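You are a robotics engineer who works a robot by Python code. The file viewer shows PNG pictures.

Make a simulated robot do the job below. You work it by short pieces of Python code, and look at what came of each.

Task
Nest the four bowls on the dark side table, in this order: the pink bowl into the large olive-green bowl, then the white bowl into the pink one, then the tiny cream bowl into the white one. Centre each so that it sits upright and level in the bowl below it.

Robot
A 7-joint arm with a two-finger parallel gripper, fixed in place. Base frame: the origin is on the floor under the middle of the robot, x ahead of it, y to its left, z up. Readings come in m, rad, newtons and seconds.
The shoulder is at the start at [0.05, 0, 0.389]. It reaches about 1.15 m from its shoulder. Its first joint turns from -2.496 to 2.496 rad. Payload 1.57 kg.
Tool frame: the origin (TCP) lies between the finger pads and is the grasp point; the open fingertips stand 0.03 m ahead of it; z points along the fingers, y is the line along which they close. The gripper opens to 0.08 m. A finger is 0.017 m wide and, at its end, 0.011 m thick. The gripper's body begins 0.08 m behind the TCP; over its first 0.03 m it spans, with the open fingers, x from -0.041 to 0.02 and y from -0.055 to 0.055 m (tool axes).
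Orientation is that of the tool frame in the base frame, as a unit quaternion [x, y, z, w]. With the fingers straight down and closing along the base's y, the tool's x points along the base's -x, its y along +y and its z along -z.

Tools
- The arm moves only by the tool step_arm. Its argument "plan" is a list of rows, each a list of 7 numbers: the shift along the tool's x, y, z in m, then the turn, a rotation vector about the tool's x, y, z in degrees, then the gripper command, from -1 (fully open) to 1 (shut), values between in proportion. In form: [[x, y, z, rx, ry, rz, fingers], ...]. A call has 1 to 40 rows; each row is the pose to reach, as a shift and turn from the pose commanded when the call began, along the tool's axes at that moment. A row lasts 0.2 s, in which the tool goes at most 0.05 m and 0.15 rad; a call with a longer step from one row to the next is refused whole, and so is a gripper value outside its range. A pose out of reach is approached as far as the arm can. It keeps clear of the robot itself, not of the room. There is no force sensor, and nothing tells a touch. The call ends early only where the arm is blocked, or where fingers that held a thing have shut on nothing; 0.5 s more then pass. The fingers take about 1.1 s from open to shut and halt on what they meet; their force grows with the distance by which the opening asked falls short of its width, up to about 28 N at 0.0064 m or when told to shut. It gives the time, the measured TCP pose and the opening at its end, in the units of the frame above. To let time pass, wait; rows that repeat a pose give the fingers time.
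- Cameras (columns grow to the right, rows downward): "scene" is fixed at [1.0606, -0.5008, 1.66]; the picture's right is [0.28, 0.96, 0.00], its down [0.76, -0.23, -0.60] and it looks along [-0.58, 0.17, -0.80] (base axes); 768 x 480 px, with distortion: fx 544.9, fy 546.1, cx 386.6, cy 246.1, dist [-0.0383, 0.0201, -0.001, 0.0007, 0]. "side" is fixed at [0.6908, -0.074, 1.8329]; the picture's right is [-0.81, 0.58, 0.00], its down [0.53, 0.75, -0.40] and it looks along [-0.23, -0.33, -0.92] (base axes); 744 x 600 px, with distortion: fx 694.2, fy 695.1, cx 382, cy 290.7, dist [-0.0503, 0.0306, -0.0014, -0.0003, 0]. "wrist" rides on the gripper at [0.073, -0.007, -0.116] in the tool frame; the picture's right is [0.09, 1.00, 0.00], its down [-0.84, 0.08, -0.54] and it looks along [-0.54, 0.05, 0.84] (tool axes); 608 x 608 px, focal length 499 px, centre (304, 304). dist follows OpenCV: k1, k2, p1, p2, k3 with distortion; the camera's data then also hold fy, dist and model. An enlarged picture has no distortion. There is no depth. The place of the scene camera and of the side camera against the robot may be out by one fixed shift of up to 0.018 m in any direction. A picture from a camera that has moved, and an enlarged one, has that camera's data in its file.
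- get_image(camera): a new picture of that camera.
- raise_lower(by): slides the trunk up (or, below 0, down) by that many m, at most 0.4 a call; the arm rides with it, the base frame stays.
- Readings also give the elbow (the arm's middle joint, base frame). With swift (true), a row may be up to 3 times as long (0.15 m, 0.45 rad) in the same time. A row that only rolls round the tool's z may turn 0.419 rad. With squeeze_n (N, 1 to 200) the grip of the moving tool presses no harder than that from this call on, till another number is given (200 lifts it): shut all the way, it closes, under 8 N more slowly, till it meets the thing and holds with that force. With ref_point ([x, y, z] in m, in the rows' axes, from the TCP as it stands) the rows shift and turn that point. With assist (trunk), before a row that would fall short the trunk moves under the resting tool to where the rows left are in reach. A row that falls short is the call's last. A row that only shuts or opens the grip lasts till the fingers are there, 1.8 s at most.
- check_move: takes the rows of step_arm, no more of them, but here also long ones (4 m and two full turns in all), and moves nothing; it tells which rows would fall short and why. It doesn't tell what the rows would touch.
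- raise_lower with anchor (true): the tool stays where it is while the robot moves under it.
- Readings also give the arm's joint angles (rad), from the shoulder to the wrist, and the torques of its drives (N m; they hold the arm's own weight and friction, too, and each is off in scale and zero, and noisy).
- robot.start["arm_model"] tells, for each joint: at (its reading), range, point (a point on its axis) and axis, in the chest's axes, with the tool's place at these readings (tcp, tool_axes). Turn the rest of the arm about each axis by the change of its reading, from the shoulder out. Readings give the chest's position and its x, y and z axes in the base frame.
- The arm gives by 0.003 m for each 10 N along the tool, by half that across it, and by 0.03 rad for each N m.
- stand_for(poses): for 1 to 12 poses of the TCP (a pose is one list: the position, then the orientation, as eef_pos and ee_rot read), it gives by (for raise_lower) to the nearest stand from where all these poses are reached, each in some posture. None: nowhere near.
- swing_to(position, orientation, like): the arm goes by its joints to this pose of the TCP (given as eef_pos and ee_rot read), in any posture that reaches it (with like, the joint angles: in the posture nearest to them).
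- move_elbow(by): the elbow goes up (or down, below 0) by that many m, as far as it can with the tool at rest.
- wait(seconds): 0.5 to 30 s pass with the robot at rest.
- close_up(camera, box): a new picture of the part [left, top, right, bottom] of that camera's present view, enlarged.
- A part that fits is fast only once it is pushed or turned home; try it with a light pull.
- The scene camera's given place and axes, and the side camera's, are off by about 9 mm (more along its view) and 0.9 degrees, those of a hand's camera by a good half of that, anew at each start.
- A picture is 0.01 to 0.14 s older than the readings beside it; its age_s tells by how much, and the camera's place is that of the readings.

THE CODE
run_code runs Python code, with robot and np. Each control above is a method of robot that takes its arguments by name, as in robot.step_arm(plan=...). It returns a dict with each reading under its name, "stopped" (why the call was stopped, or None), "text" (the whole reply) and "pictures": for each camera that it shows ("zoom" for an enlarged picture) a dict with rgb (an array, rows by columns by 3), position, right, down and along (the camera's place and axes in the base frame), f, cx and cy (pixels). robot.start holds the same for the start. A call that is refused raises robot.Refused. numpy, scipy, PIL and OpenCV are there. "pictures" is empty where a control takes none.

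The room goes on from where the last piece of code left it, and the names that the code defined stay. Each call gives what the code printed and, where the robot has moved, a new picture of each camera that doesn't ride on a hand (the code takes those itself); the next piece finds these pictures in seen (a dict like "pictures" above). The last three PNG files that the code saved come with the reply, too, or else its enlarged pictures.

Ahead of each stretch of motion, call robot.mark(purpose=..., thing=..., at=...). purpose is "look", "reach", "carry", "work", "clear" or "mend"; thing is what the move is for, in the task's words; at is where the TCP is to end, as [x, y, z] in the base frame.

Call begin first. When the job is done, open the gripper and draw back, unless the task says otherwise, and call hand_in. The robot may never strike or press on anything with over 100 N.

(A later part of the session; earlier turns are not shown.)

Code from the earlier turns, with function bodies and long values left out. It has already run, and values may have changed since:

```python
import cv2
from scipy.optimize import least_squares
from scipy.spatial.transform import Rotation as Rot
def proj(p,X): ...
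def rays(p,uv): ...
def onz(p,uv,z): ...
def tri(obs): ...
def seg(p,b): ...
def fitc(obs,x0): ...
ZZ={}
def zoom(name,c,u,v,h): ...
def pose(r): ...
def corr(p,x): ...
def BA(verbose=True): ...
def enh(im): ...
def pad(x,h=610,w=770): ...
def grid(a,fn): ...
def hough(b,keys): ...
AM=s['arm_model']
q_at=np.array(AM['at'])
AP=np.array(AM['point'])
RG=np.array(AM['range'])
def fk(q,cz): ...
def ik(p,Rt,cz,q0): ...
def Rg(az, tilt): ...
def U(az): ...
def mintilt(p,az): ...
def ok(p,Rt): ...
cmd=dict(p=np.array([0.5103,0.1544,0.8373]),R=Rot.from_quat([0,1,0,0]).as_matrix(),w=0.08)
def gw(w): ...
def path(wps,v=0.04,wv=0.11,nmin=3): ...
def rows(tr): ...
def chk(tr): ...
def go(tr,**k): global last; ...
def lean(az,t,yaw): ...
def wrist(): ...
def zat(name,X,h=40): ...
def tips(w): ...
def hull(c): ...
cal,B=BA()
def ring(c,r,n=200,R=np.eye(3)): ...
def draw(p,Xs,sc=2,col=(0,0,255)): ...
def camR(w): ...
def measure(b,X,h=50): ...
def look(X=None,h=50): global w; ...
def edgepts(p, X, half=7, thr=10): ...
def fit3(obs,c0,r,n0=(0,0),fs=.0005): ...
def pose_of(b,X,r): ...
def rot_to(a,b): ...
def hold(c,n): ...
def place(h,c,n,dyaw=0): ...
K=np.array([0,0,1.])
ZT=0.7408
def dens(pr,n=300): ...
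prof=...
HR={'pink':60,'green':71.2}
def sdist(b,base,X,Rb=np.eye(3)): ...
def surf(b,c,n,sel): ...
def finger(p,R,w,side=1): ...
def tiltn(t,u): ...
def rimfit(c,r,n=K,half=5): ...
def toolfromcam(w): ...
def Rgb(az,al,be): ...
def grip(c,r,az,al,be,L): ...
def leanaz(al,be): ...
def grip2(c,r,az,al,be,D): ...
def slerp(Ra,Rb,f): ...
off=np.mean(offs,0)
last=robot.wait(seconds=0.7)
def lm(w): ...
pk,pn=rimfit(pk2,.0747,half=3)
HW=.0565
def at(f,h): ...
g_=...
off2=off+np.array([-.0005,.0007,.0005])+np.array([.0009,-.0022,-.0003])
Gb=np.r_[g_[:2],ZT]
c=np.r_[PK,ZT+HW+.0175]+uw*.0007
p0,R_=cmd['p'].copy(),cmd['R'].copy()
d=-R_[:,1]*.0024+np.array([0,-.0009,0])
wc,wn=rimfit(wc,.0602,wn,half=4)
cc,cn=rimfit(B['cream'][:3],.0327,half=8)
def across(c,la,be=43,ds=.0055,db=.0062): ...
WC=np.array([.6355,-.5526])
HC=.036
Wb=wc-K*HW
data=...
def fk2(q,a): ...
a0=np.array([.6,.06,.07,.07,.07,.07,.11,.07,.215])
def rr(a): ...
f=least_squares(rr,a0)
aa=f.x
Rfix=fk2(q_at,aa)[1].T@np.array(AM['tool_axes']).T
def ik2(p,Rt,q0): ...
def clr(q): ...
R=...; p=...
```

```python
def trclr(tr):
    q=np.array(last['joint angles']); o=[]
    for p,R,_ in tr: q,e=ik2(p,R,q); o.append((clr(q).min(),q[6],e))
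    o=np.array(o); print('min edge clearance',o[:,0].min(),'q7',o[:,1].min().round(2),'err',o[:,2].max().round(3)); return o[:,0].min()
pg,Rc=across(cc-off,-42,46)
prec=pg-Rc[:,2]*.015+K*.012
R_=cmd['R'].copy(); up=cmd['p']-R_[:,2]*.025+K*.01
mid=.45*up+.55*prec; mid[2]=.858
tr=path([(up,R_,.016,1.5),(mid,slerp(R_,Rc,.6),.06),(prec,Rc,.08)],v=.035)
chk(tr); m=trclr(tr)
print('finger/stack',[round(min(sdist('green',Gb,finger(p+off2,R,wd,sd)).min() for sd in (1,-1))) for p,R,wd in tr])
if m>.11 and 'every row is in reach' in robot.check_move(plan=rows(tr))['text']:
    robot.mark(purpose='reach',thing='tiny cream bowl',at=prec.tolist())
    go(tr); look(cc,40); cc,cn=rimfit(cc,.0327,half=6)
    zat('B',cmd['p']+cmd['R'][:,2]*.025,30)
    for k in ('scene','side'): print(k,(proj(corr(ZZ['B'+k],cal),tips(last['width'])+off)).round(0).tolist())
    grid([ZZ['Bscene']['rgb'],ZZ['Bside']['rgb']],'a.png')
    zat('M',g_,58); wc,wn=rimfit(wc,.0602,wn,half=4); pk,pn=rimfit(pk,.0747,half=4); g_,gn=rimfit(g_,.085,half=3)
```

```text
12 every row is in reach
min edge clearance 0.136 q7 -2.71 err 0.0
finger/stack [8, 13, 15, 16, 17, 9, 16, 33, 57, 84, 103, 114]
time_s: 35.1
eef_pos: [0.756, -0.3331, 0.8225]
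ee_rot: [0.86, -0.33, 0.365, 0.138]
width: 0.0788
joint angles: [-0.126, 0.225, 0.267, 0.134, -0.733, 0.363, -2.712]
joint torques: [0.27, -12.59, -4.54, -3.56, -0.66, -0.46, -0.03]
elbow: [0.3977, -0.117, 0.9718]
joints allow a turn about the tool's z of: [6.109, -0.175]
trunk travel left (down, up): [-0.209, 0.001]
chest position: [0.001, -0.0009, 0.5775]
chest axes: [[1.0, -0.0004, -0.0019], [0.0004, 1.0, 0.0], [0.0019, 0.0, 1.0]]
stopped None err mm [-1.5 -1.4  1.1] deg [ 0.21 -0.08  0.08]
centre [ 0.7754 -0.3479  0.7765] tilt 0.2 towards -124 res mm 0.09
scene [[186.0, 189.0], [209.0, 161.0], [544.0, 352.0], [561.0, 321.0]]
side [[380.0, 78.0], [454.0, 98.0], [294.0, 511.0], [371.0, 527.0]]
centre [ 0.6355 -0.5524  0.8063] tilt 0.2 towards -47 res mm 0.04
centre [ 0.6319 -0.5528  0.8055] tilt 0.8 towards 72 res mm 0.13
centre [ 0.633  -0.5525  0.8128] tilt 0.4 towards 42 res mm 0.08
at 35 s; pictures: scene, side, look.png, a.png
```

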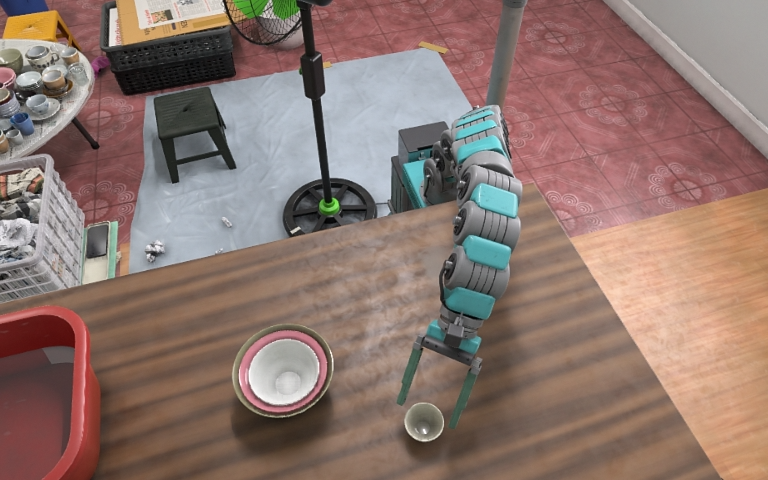

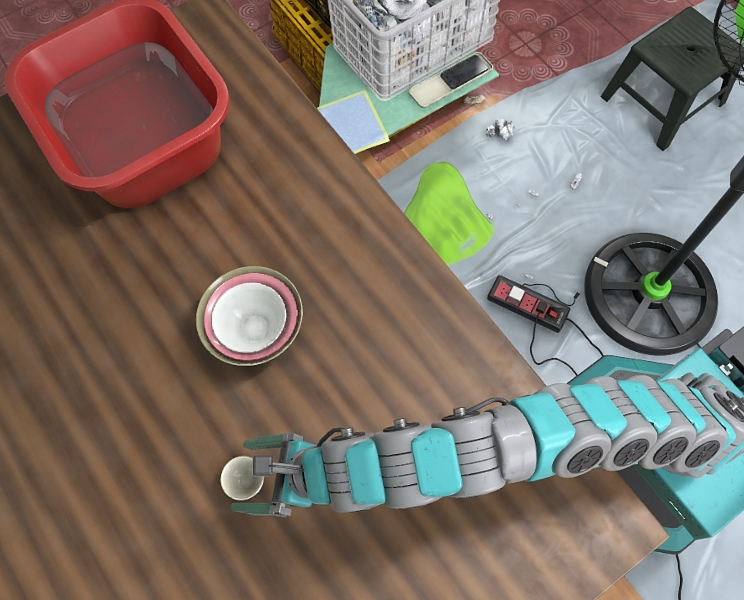

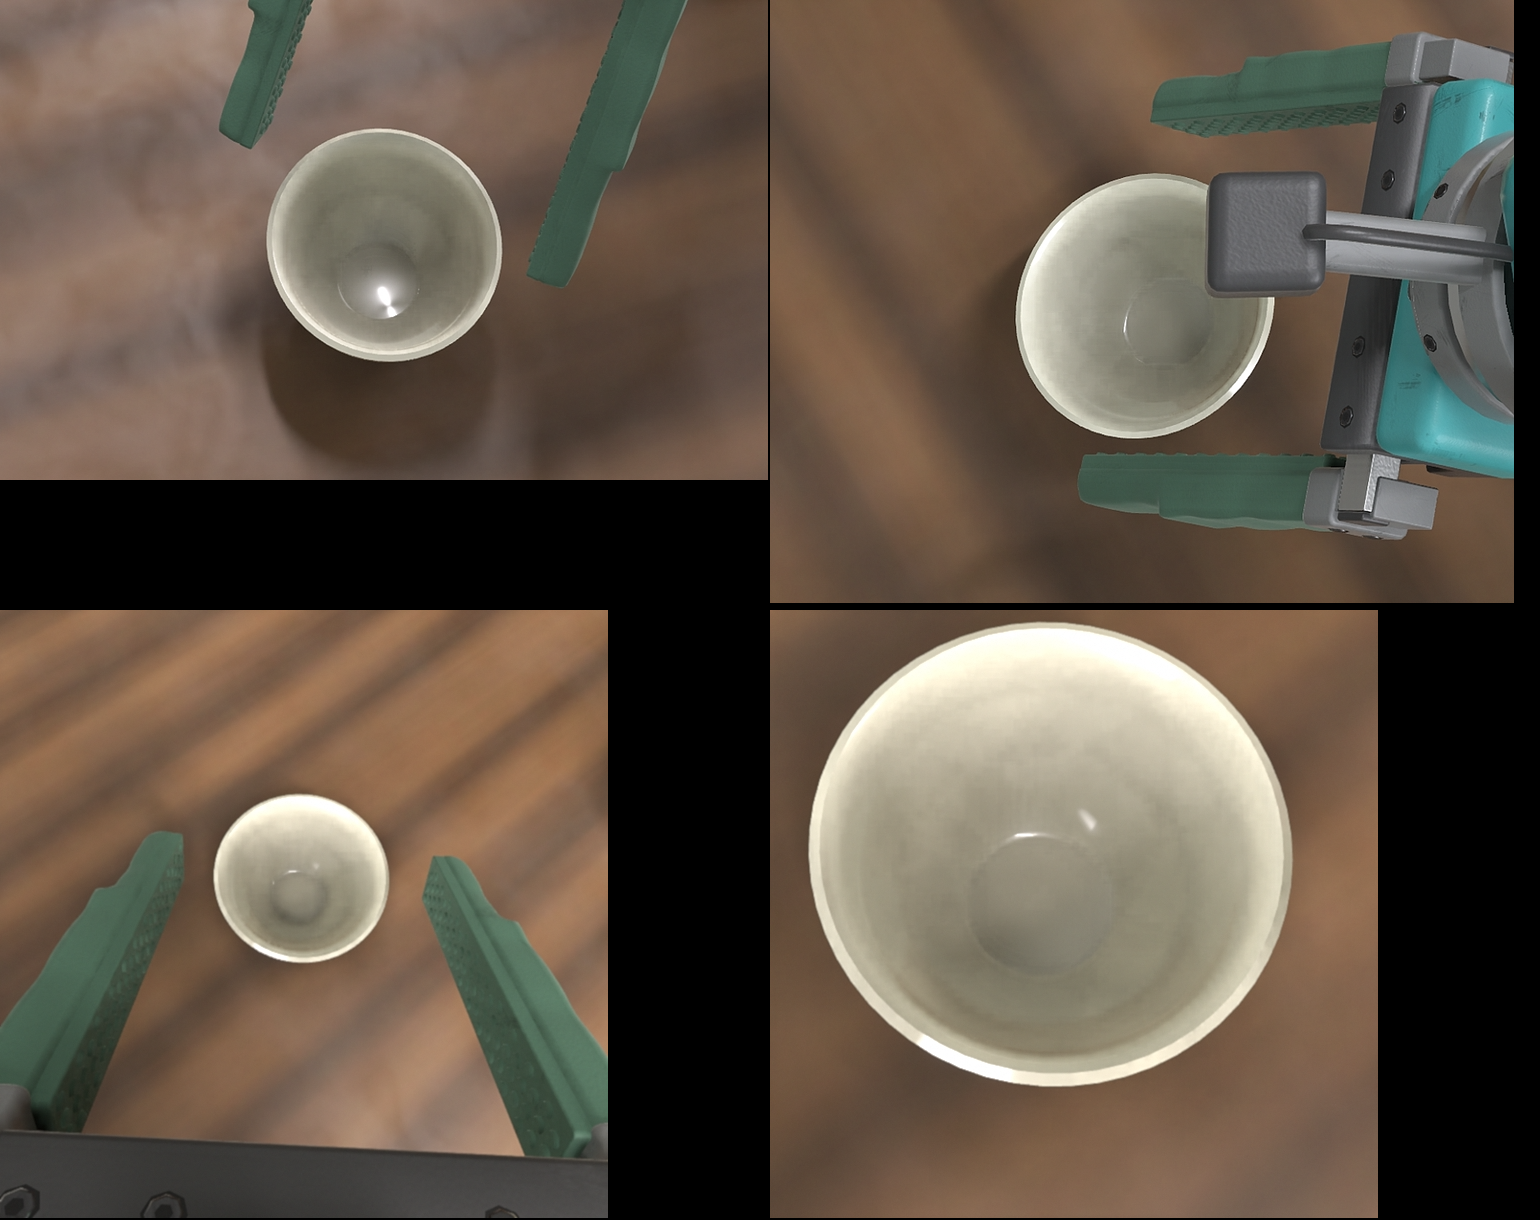

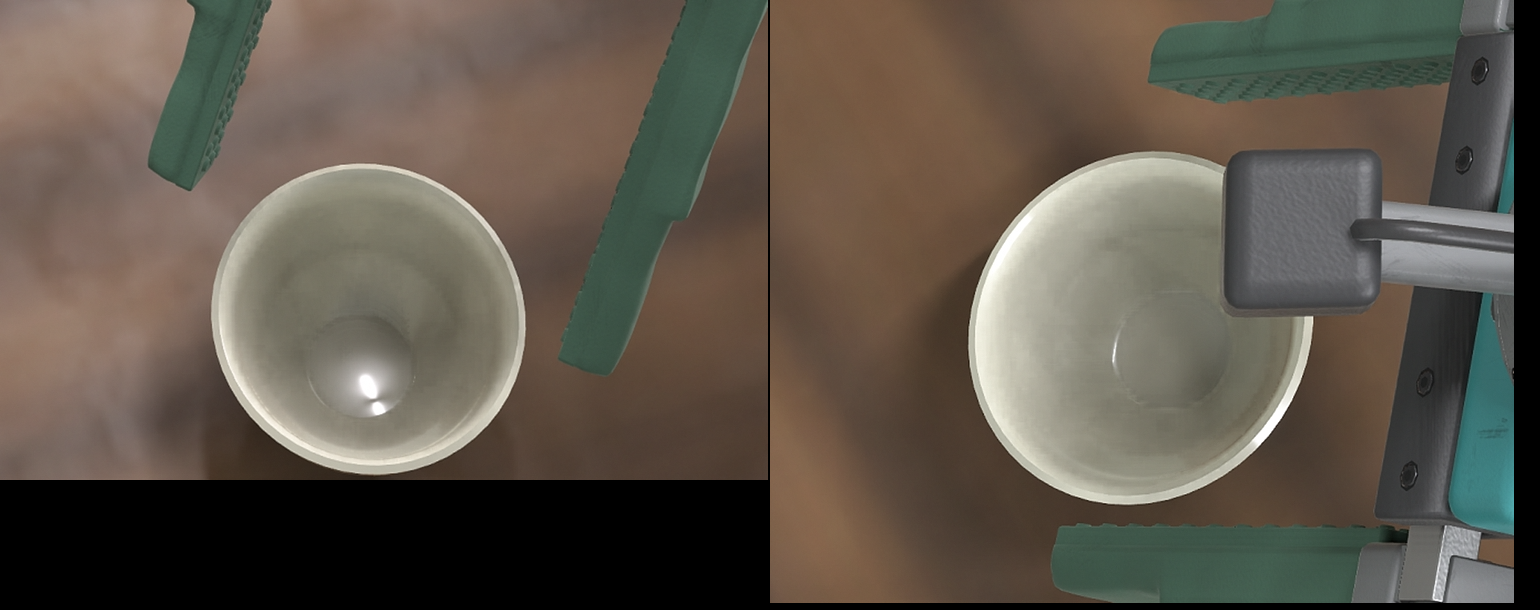

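```python
offs=[]
for sd,us,ud in ((1,(192,191),(378,81)),(-1,(559,361),(288,528))):
    X,e=tri([(corr(ZZ['Bscene'],cal),us),(corr(ZZ['Bside'],cal),ud)])
    o=X-(cmd['p']+cmd['R']@np.array([.0083,sd*.0405,.029])); offs.append(o); print(o*1e3,e)
offc=np.mean(offs,0); assert np.linalg.norm(offc-off)<.005
pg,Rc=across(cc-offc,-42,46,ds=.006,db=.0062)
robot.mark(purpose='reach',thing='tiny cream bowl',at=pg.tolist())
go(path([(pg,Rc,.08)],v=.013)+[(pg,Rc,0.)],squeeze_n=12)
look(cc,40); c_,n_=rimfit(cc,.0327,half=12); c_,n_=rimfit(c_,.0327,n_,half=6)
```

```text
[-0.86777036  0.72527733 -3.4183817 ] [np.float64(0.00040286016554740554), np.float64(0.0004028601655471671)]
[-0.68436214  0.59769717 -3.74131308] [np.float64(0.00020952879525457492), np.float64(0.000209528795254745)]
time_s: 37.8
eef_pos: [0.7652, -0.3388, 0.7976]
ee_rot: [0.861, -0.329, 0.362, 0.14]
width: 0.0623
joint angles: [-0.113, 0.236, 0.272, 0.14, -0.731, 0.347, -2.707]
joint torques: [0.08, -15.01, -5.19, -4.73, -0.7, -0.92, 0.0]
elbow: [0.4053, -0.123, 0.9576]
joints allow a turn about the tool's z of: [6.109, -0.349]
trunk travel left (down, up): [-0.209, 0.001]
chest position: [0.0011, -0.0008, 0.5775]
chest axes: [[1.0, 0.0, -0.0021], [0.0, 1.0, 0.0], [0.0021, 0.0, 1.0]]
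stopped None err mm [ 0.1 -0.2 -0.1] deg [-0.04 -0.33 -0.19]
centre [ 0.7766 -0.3488  0.7769] tilt 1.2 towards -92 res mm 0.14
centre [ 0.7765 -0.3488  0.7769] tilt 0.8 towards -52 res mm 0.09
at 38 s; pictures: scene, side, look.png
```

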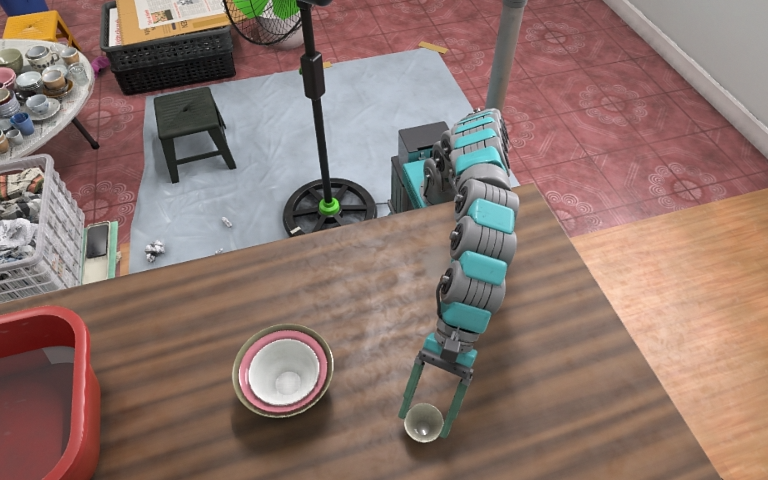

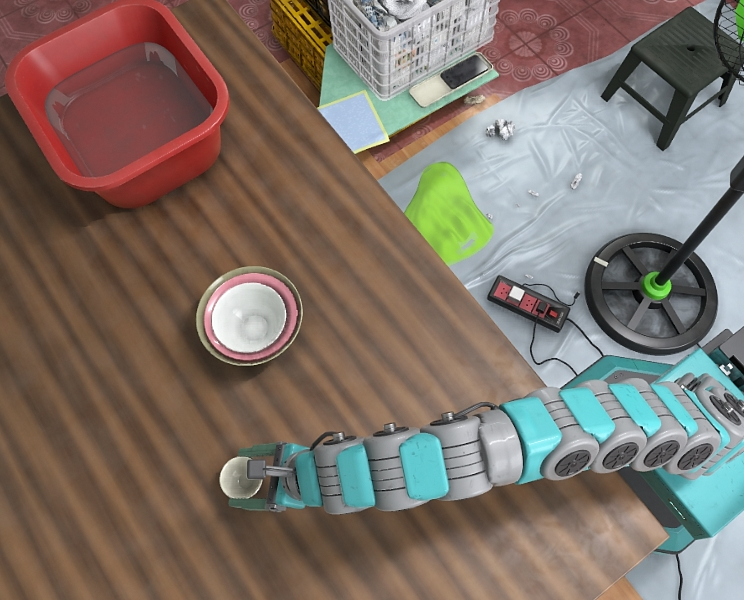

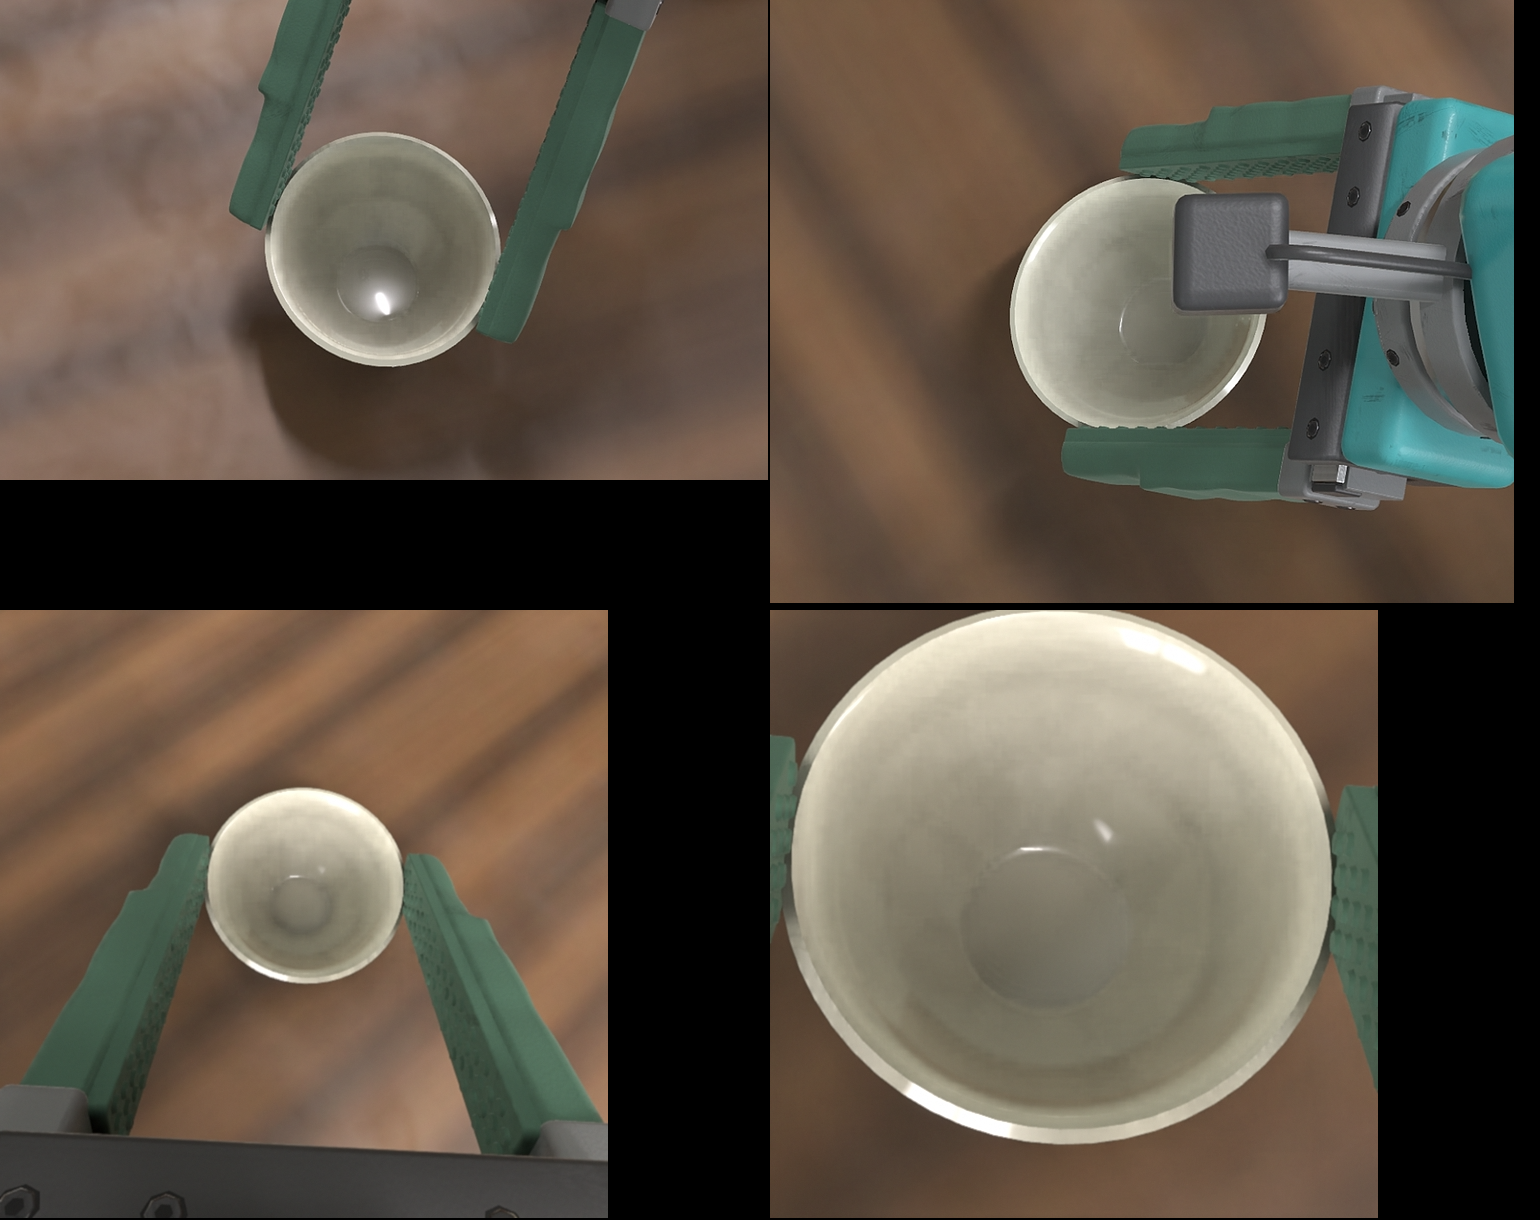

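```python
hc=hold(c_,K); c0=c_.copy(); WC=np.array([.635,-.5525])
def cw(f,h,be):
    R=Rgb(-42-17*f+90,0,be); return np.r_[(1-f)*c0[:2]+f*WC,ZT+HC+h]-R@hc[0],R,0
wps=[cw(.1,.045,48),cw(.48,.087,50),cw(.82,.086,50),cw(1,.045,47)]
tr=path(wps,v=.022); chk(tr); m=trclr(tr)
prof['cream']=[(0,5),(11,5),(21,17),(27,29),(31,37),(32.7,36),(30,28),(24,15),(14,3),(12,0),(0,0)]; HR['cream']=36
Wb=wc-K*HW
def cl(p,R,wd=.0623):
    X=np.vstack([finger(p+offc,R,wd,1),finger(p+offc,R,wd,-1),surf('cream',p+R@hc[0],R@hc[1],prof['cream'][5:-1])])
    return round(min(sdist('green',Gb,X).min(),sdist('white',Wb,X).min()))
cls=[cl(p,R) for p,R,_ in tr]; print(cls)
if m>.11 and min(cls)>7 and 'every row is in reach' in robot.check_move(plan=rows(tr))['text']:
    robot.mark(purpose='carry',thing='tiny cream bowl',at=wps[-1][0].tolist())
    go(tr); X=cmd['p']+cmd['R']@hc[0]; look(X-[0,0,.01],55); print(X)
    c_,n_=rimfit(X,.0327,half=7); rimfit(wc,.0602,half=4)
    grid([draw(ZZ['M'+k],[ring(c_,.0327,60,rot_to(K,n_))],1) for k in ('scene','side')],'a.png')
```

```text
16 every row is in reach
min edge clearance 0.117 q7 -2.89 err 0.0
[119, 113, 102, 91, 76, 62, 50, 39, 22, 14, 14, 19, 22, 24, 19, 17]
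time_s: 41.5
eef_pos: [0.6263, -0.5386, 0.8416]
ee_rot: [0.798, -0.45, 0.348, 0.197]
width: 0.0623
joint angles: [0.178, 0.243, 0.265, 0.098, -0.679, 0.38, -2.803]
joint torques: [0.09, -14.18, -5.18, -4.36, -0.58, -1.01, -0.06]
elbow: [0.3544, -0.2176, 0.9681]
joints allow a turn about the tool's z of: [6.109, -0.175]
trunk travel left (down, up): [-0.209, 0.001]
chest position: [0.0009, -0.0012, 0.5768]
chest axes: [[1.0, -0.0001, -0.0017], [0.0001, 1.0, 0.0006], [0.0017, -0.0006, 1.0]]
stopped None err mm [-0.5  0.5 -0.7] deg [ 0.05  0.16 -0.14]
[ 0.635  -0.5525  0.8218]
centre [ 0.6342 -0.5524  0.8221] tilt 1.8 towards -144 res mm 0.23
centre [ 0.6354 -0.5523  0.8063] tilt 0.0 towards -149 res mm 0.04
at 41 s; pictures: scene, side, look.png, a.png
```

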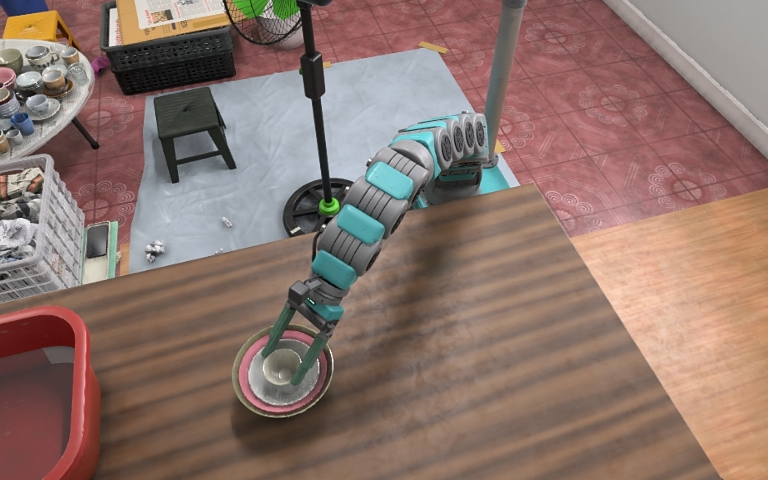

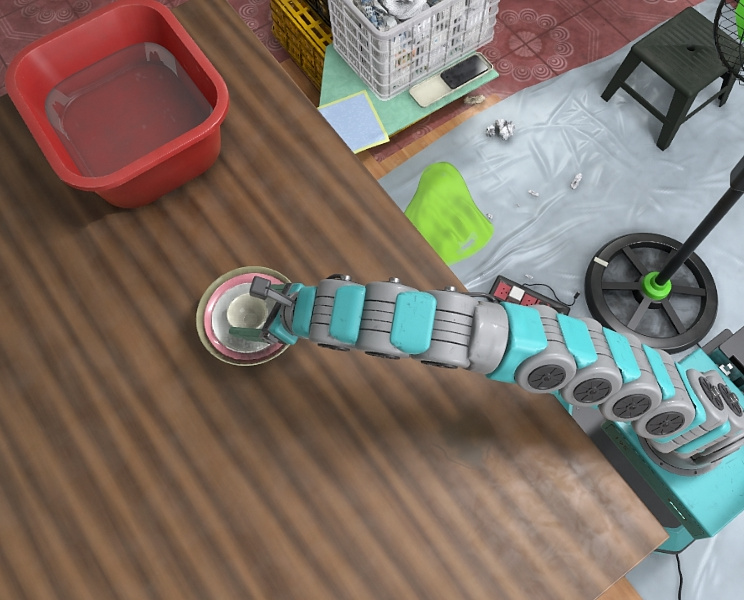

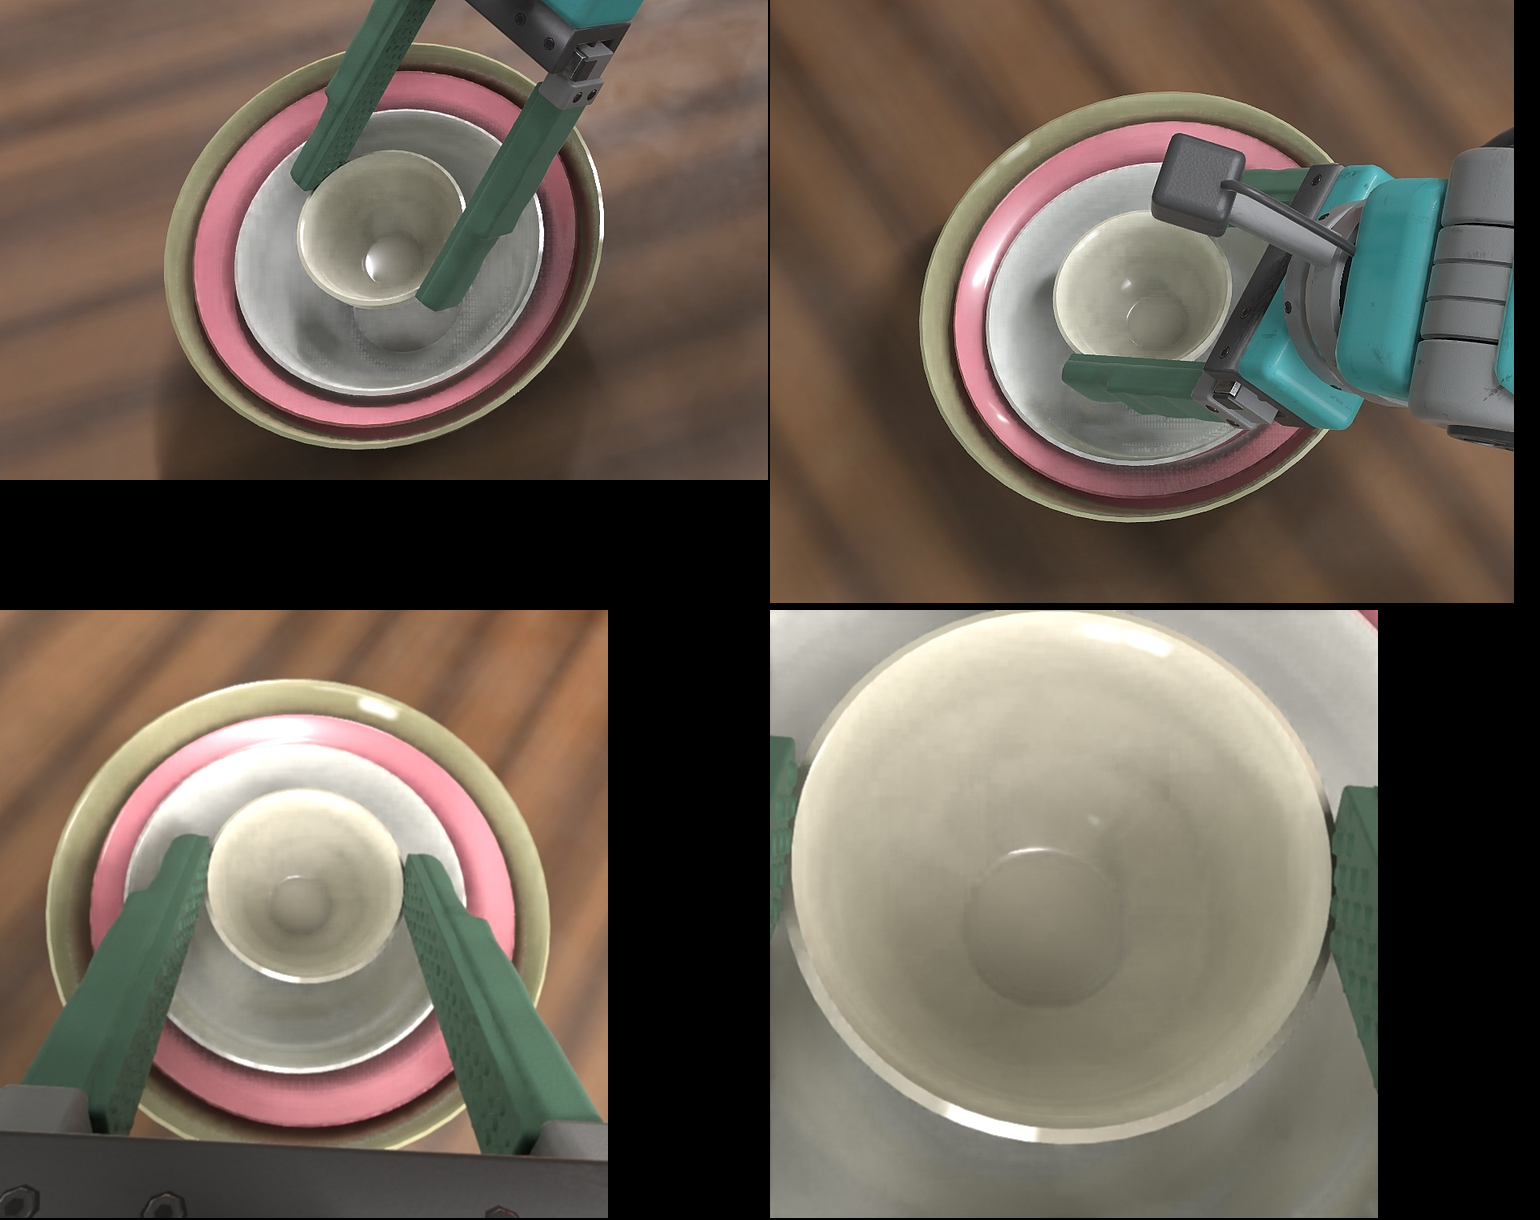

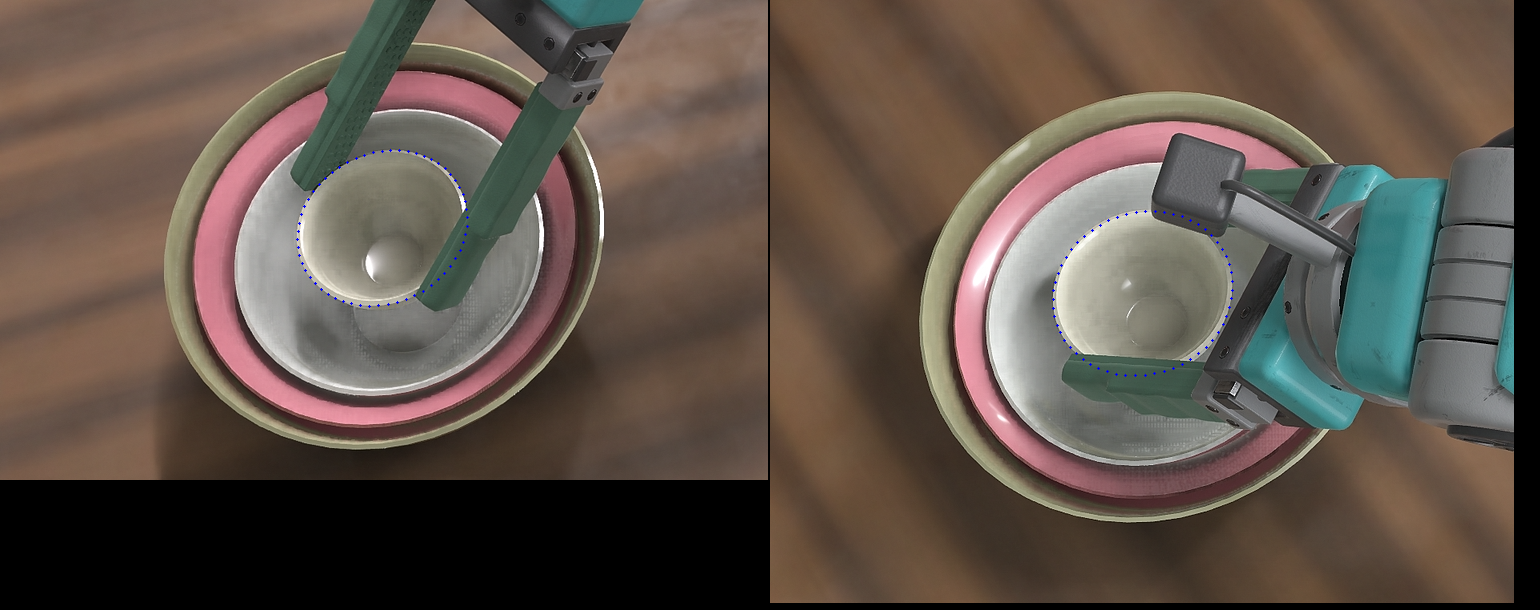

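```python
hc=(hold(c_,K)[0],hc[1]); R=Rgb(-59+90,0,46)
tc=np.array([.6351,-.5524,.7906]); p=tc-R@hc[0]
print(cl(p,R),[round(sdist('white',Wb,finger(p+offc+[-.0008,0,.0003],R,wd,sd)).min(),1) for wd in (.0623,.069) for sd in (1,-1)])
tr=path([(p,R,0)],v=.009); chk(tr)
robot.mark(purpose='carry',thing='tiny cream bowl',at=p.tolist())
go(tr); look(tc,50); c_,n_=rimfit(tc,.0327,half=7); rimfit(wc,.0602,half=4)
```

```text
0 [np.float64(3.3), np.float64(4.5), np.float64(0.8), np.float64(2.1)]
6 every row is in reach
time_s: 43.1
eef_pos: [0.6279, -0.5404, 0.8109]
ee_rot: [0.802, -0.452, 0.341, 0.191]
width: 0.0623
joint angles: [0.183, 0.236, 0.276, 0.126, -0.709, 0.356, -2.751]
joint torques: [-0.06, -13.76, -5.16, -5.51, -0.59, -0.79, -0.07]
elbow: [0.3517, -0.2259, 0.9641]
joints allow a turn about the tool's z of: [6.109, -0.175]
trunk travel left (down, up): [-0.209, 0.001]
chest position: [0.0009, -0.0012, 0.5768]
chest axes: [[1.0, 0.0, -0.0017], [0.0, 1.0, 0.0007], [0.0017, -0.0007, 1.0]]
stopped None err mm [ 0.  -1.1 -0.2] deg [ 0.25  0.01 -0.09]
centre [ 0.6359 -0.5531  0.7904] tilt 1.7 towards 53 res mm 0.24
centre [ 0.6355 -0.5523  0.8064] tilt 0.0 towards -144 res mm 0.04
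at 43 s; pictures: scene, side, look.png
```

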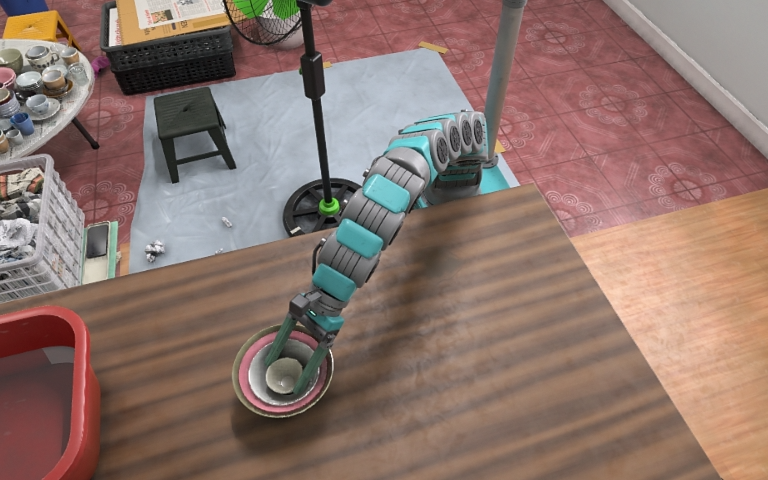

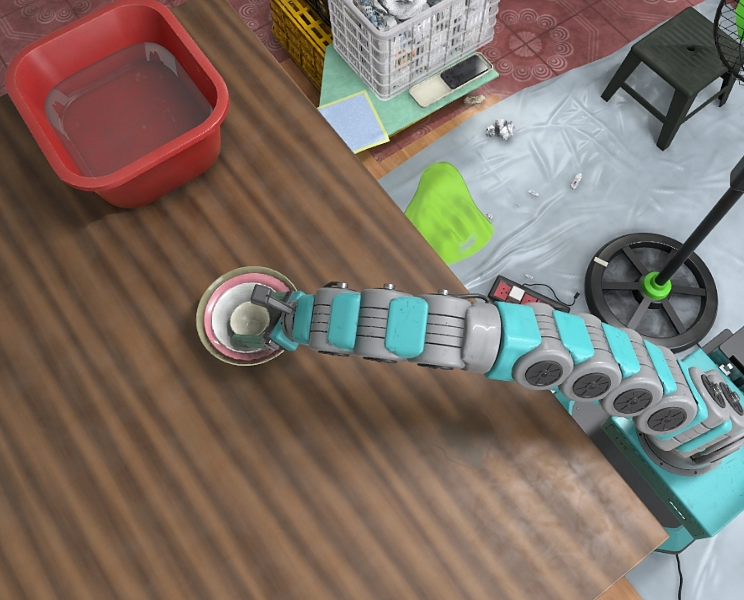

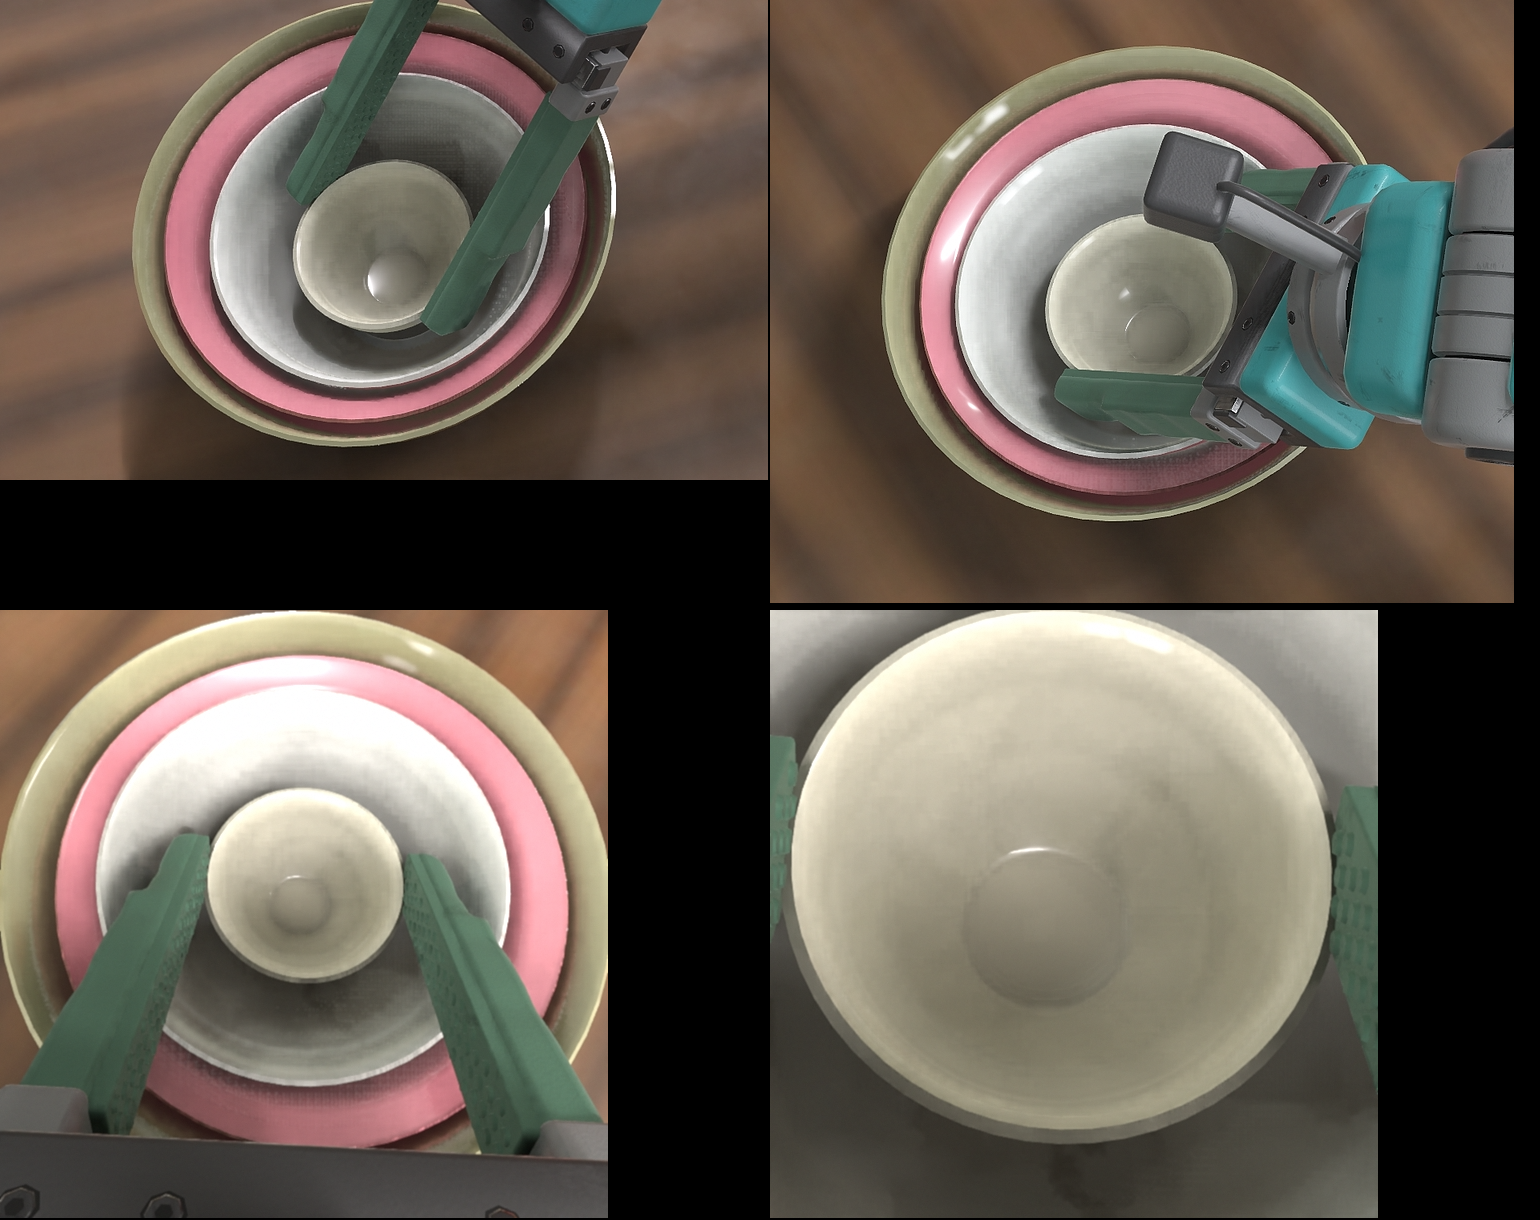

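```python
p0,R_=cmd['p'].copy(),cmd['R'].copy()
pe=p0+K*.11-U(-48)*.11
robot.mark(purpose='clear',thing='tiny cream bowl',at=pe.tolist())
go([(p0,R_,.068)])
look(tc,50); c_,n_=rimfit(tc,.0327,half=7); rimfit(wc,.0602,half=4)
tr=path([(p0+K*.04-U(-59)*.012,R_,.068,1.8),(pe,R_,.08)],v=.03); chk(tr); trclr(tr)
```

```text
time_s: 44.1
eef_pos: [0.6278, -0.54, 0.8109]
ee_rot: [0.802, -0.453, 0.339, 0.192]
width: 0.0667
joint angles: [0.183, 0.237, 0.274, 0.126, -0.705, 0.358, -2.754]
joint torques: [0.18, -13.53, -4.39, -3.28, -0.45, -0.68, -0.1]
elbow: [0.3543, -0.2265, 0.9597]
joints allow a turn about the tool's z of: [6.109, -0.175]
trunk travel left (down, up): [-0.209, 0.001]
chest position: [0.0008, -0.0012, 0.5768]
chest axes: [[1.0, 0.0, -0.0016], [0.0, 1.0, 0.0006], [0.0016, -0.0006, 1.0]]
stopped None err mm [-0.1 -0.7 -0.2] deg [ 0.01 -0.15 -0.08]
centre [ 0.6358 -0.5525  0.7893] tilt 2.1 towards 78 res mm 0.20
centre [ 0.6354 -0.5524  0.8063] tilt 0.1 towards 107 res mm 0.04
9 every row is in reach
min edge clearance 0.133 q7 -2.8 err 0.0
at 44 s; pictures: scene, side, look.png
```

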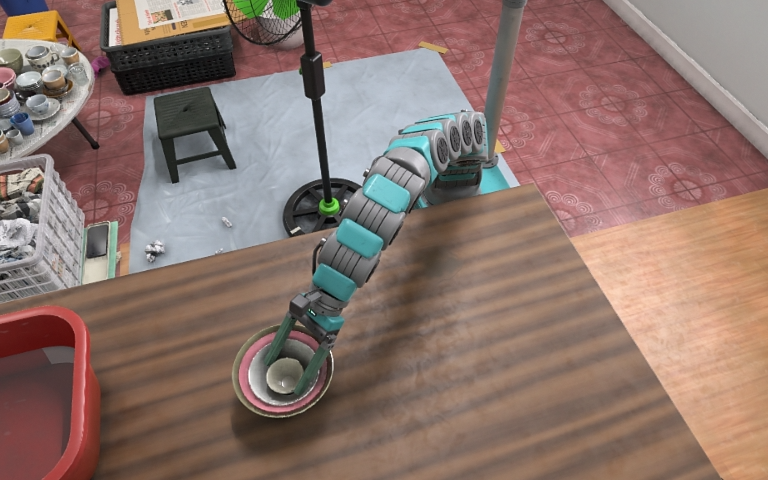

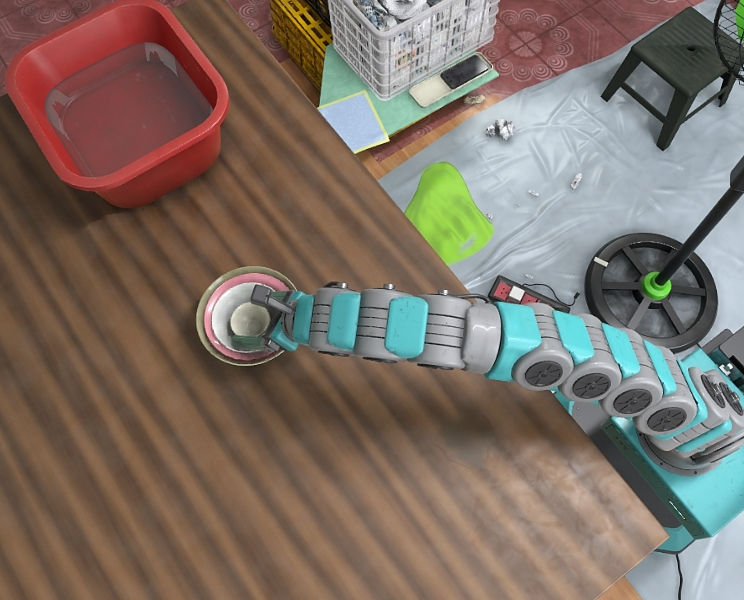

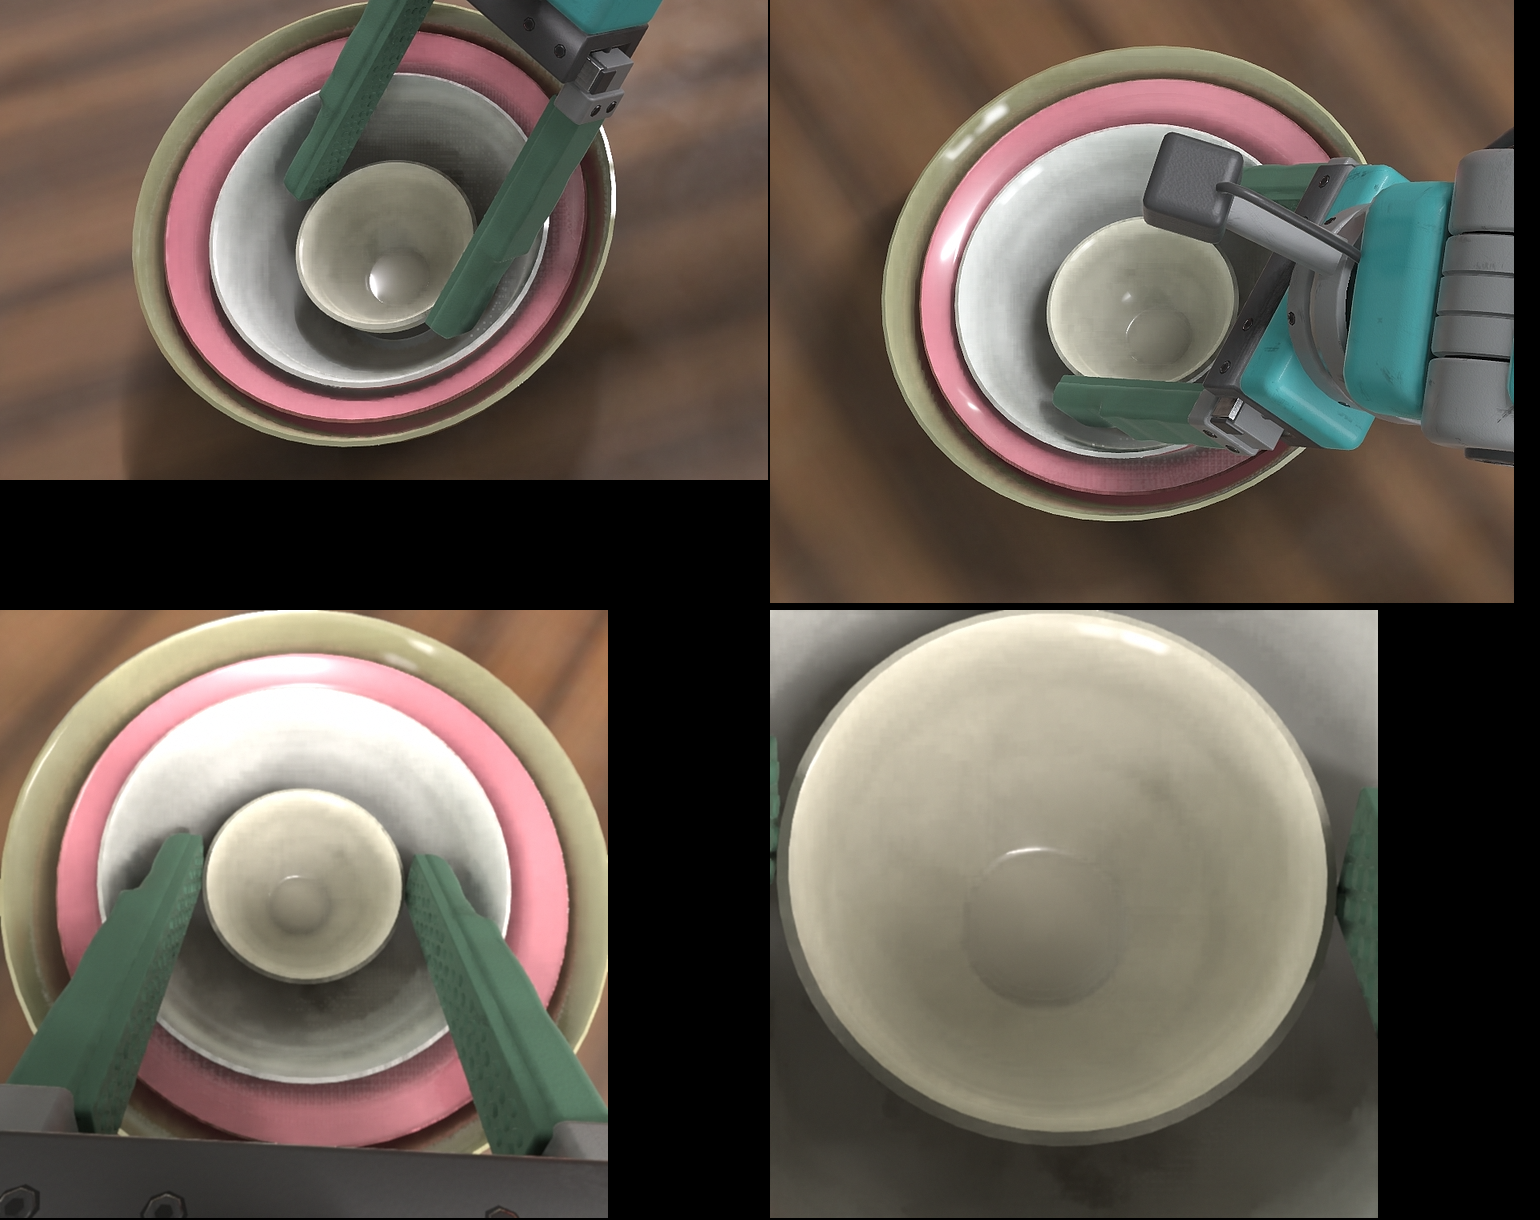

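```python
tr=path([(p0+K*.04-U(-59)*.012,R_,.072,1.8),(pe,R_,.08)],v=.03)
go(tr); look(g_,54)
out={}
for b,c_i,r_,hf in (('green',g_,.085,3),('pink',pk,.0747,4),('white',wc,.0602,4),('cream',c_,.0327,5)):
    print(b,end=' '); out[b]=rimfit(c_i,r_,half=hf)
print('pink by outline',end=' '); pose_of('pink',pk,.0747) if False else None
def pinkc(p):
    lab=cv2.cvtColor(cv2.GaussianBlur(p['rgb'],(0,0),.8),cv2.COLOR_RGB2LAB).astype(float); m=(lab[...,1]>148)&(lab[...,0]>80)
    return hull(max(cv2.findContours(m.astype(np.uint8),cv2.RETR_EXTERNAL,cv2.CHAIN_APPROX_NONE)[0],key=len)[:,0,:].astype(float))
fit3([(corr(ZZ['M'+k],cal),pinkc(ZZ['M'+k])) for k in ('scene','side')],pk,.0745)
zat('B',c_,26); grid([draw(ZZ['B'+k],[ring(out['cream'][0],.0327,50),ring(out['cream'][0]-K*.0312,.0113,24)],1) for k in ('scene','side')],'a.png')
```

```text
time_s: 46.5
eef_pos: [0.5546, -0.4578, 0.9214]
ee_rot: [0.803, -0.452, 0.339, 0.192]
width: 0.0776
joint angles: [0.232, 0.126, 0.194, 0.194, -0.761, 0.408, -2.648]
joint torques: [-0.53, -11.02, -4.16, -3.17, -0.66, -0.72, -0.15]
elbow: [0.2634, -0.1691, 1.0478]
joints allow a turn about the tool's z of: [5.585, -0.349]
trunk travel left (down, up): [-0.209, 0.001]
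chest position: [0.0002, -0.0005, 0.5774]
chest axes: [[1.0, 0.0, -0.0012], [0.0, 1.0, 0.0004], [0.0012, -0.0004, 1.0]]
stopped None err mm [ 0.3 -0.2  0.3] deg [ 0.07 -0.16 -0.22]
green centre [ 0.6331 -0.5525  0.8129] tilt 0.4 towards 42 res mm 0.09
pink centre [ 0.6318 -0.5528  0.8054] tilt 0.8 towards 66 res mm 0.08
white centre [ 0.6355 -0.5525  0.8064] tilt 0.1 towards -105 res mm 0.06
cream centre [ 0.6357 -0.5523  0.7902] tilt 2.0 towards 38 res mm 0.14
pink by outline centre [ 0.6316 -0.5532  0.805 ] tilt 0.1 towards 109 res mm 0.12
at 47 s; pictures: scene, side, look.png, a.png
```

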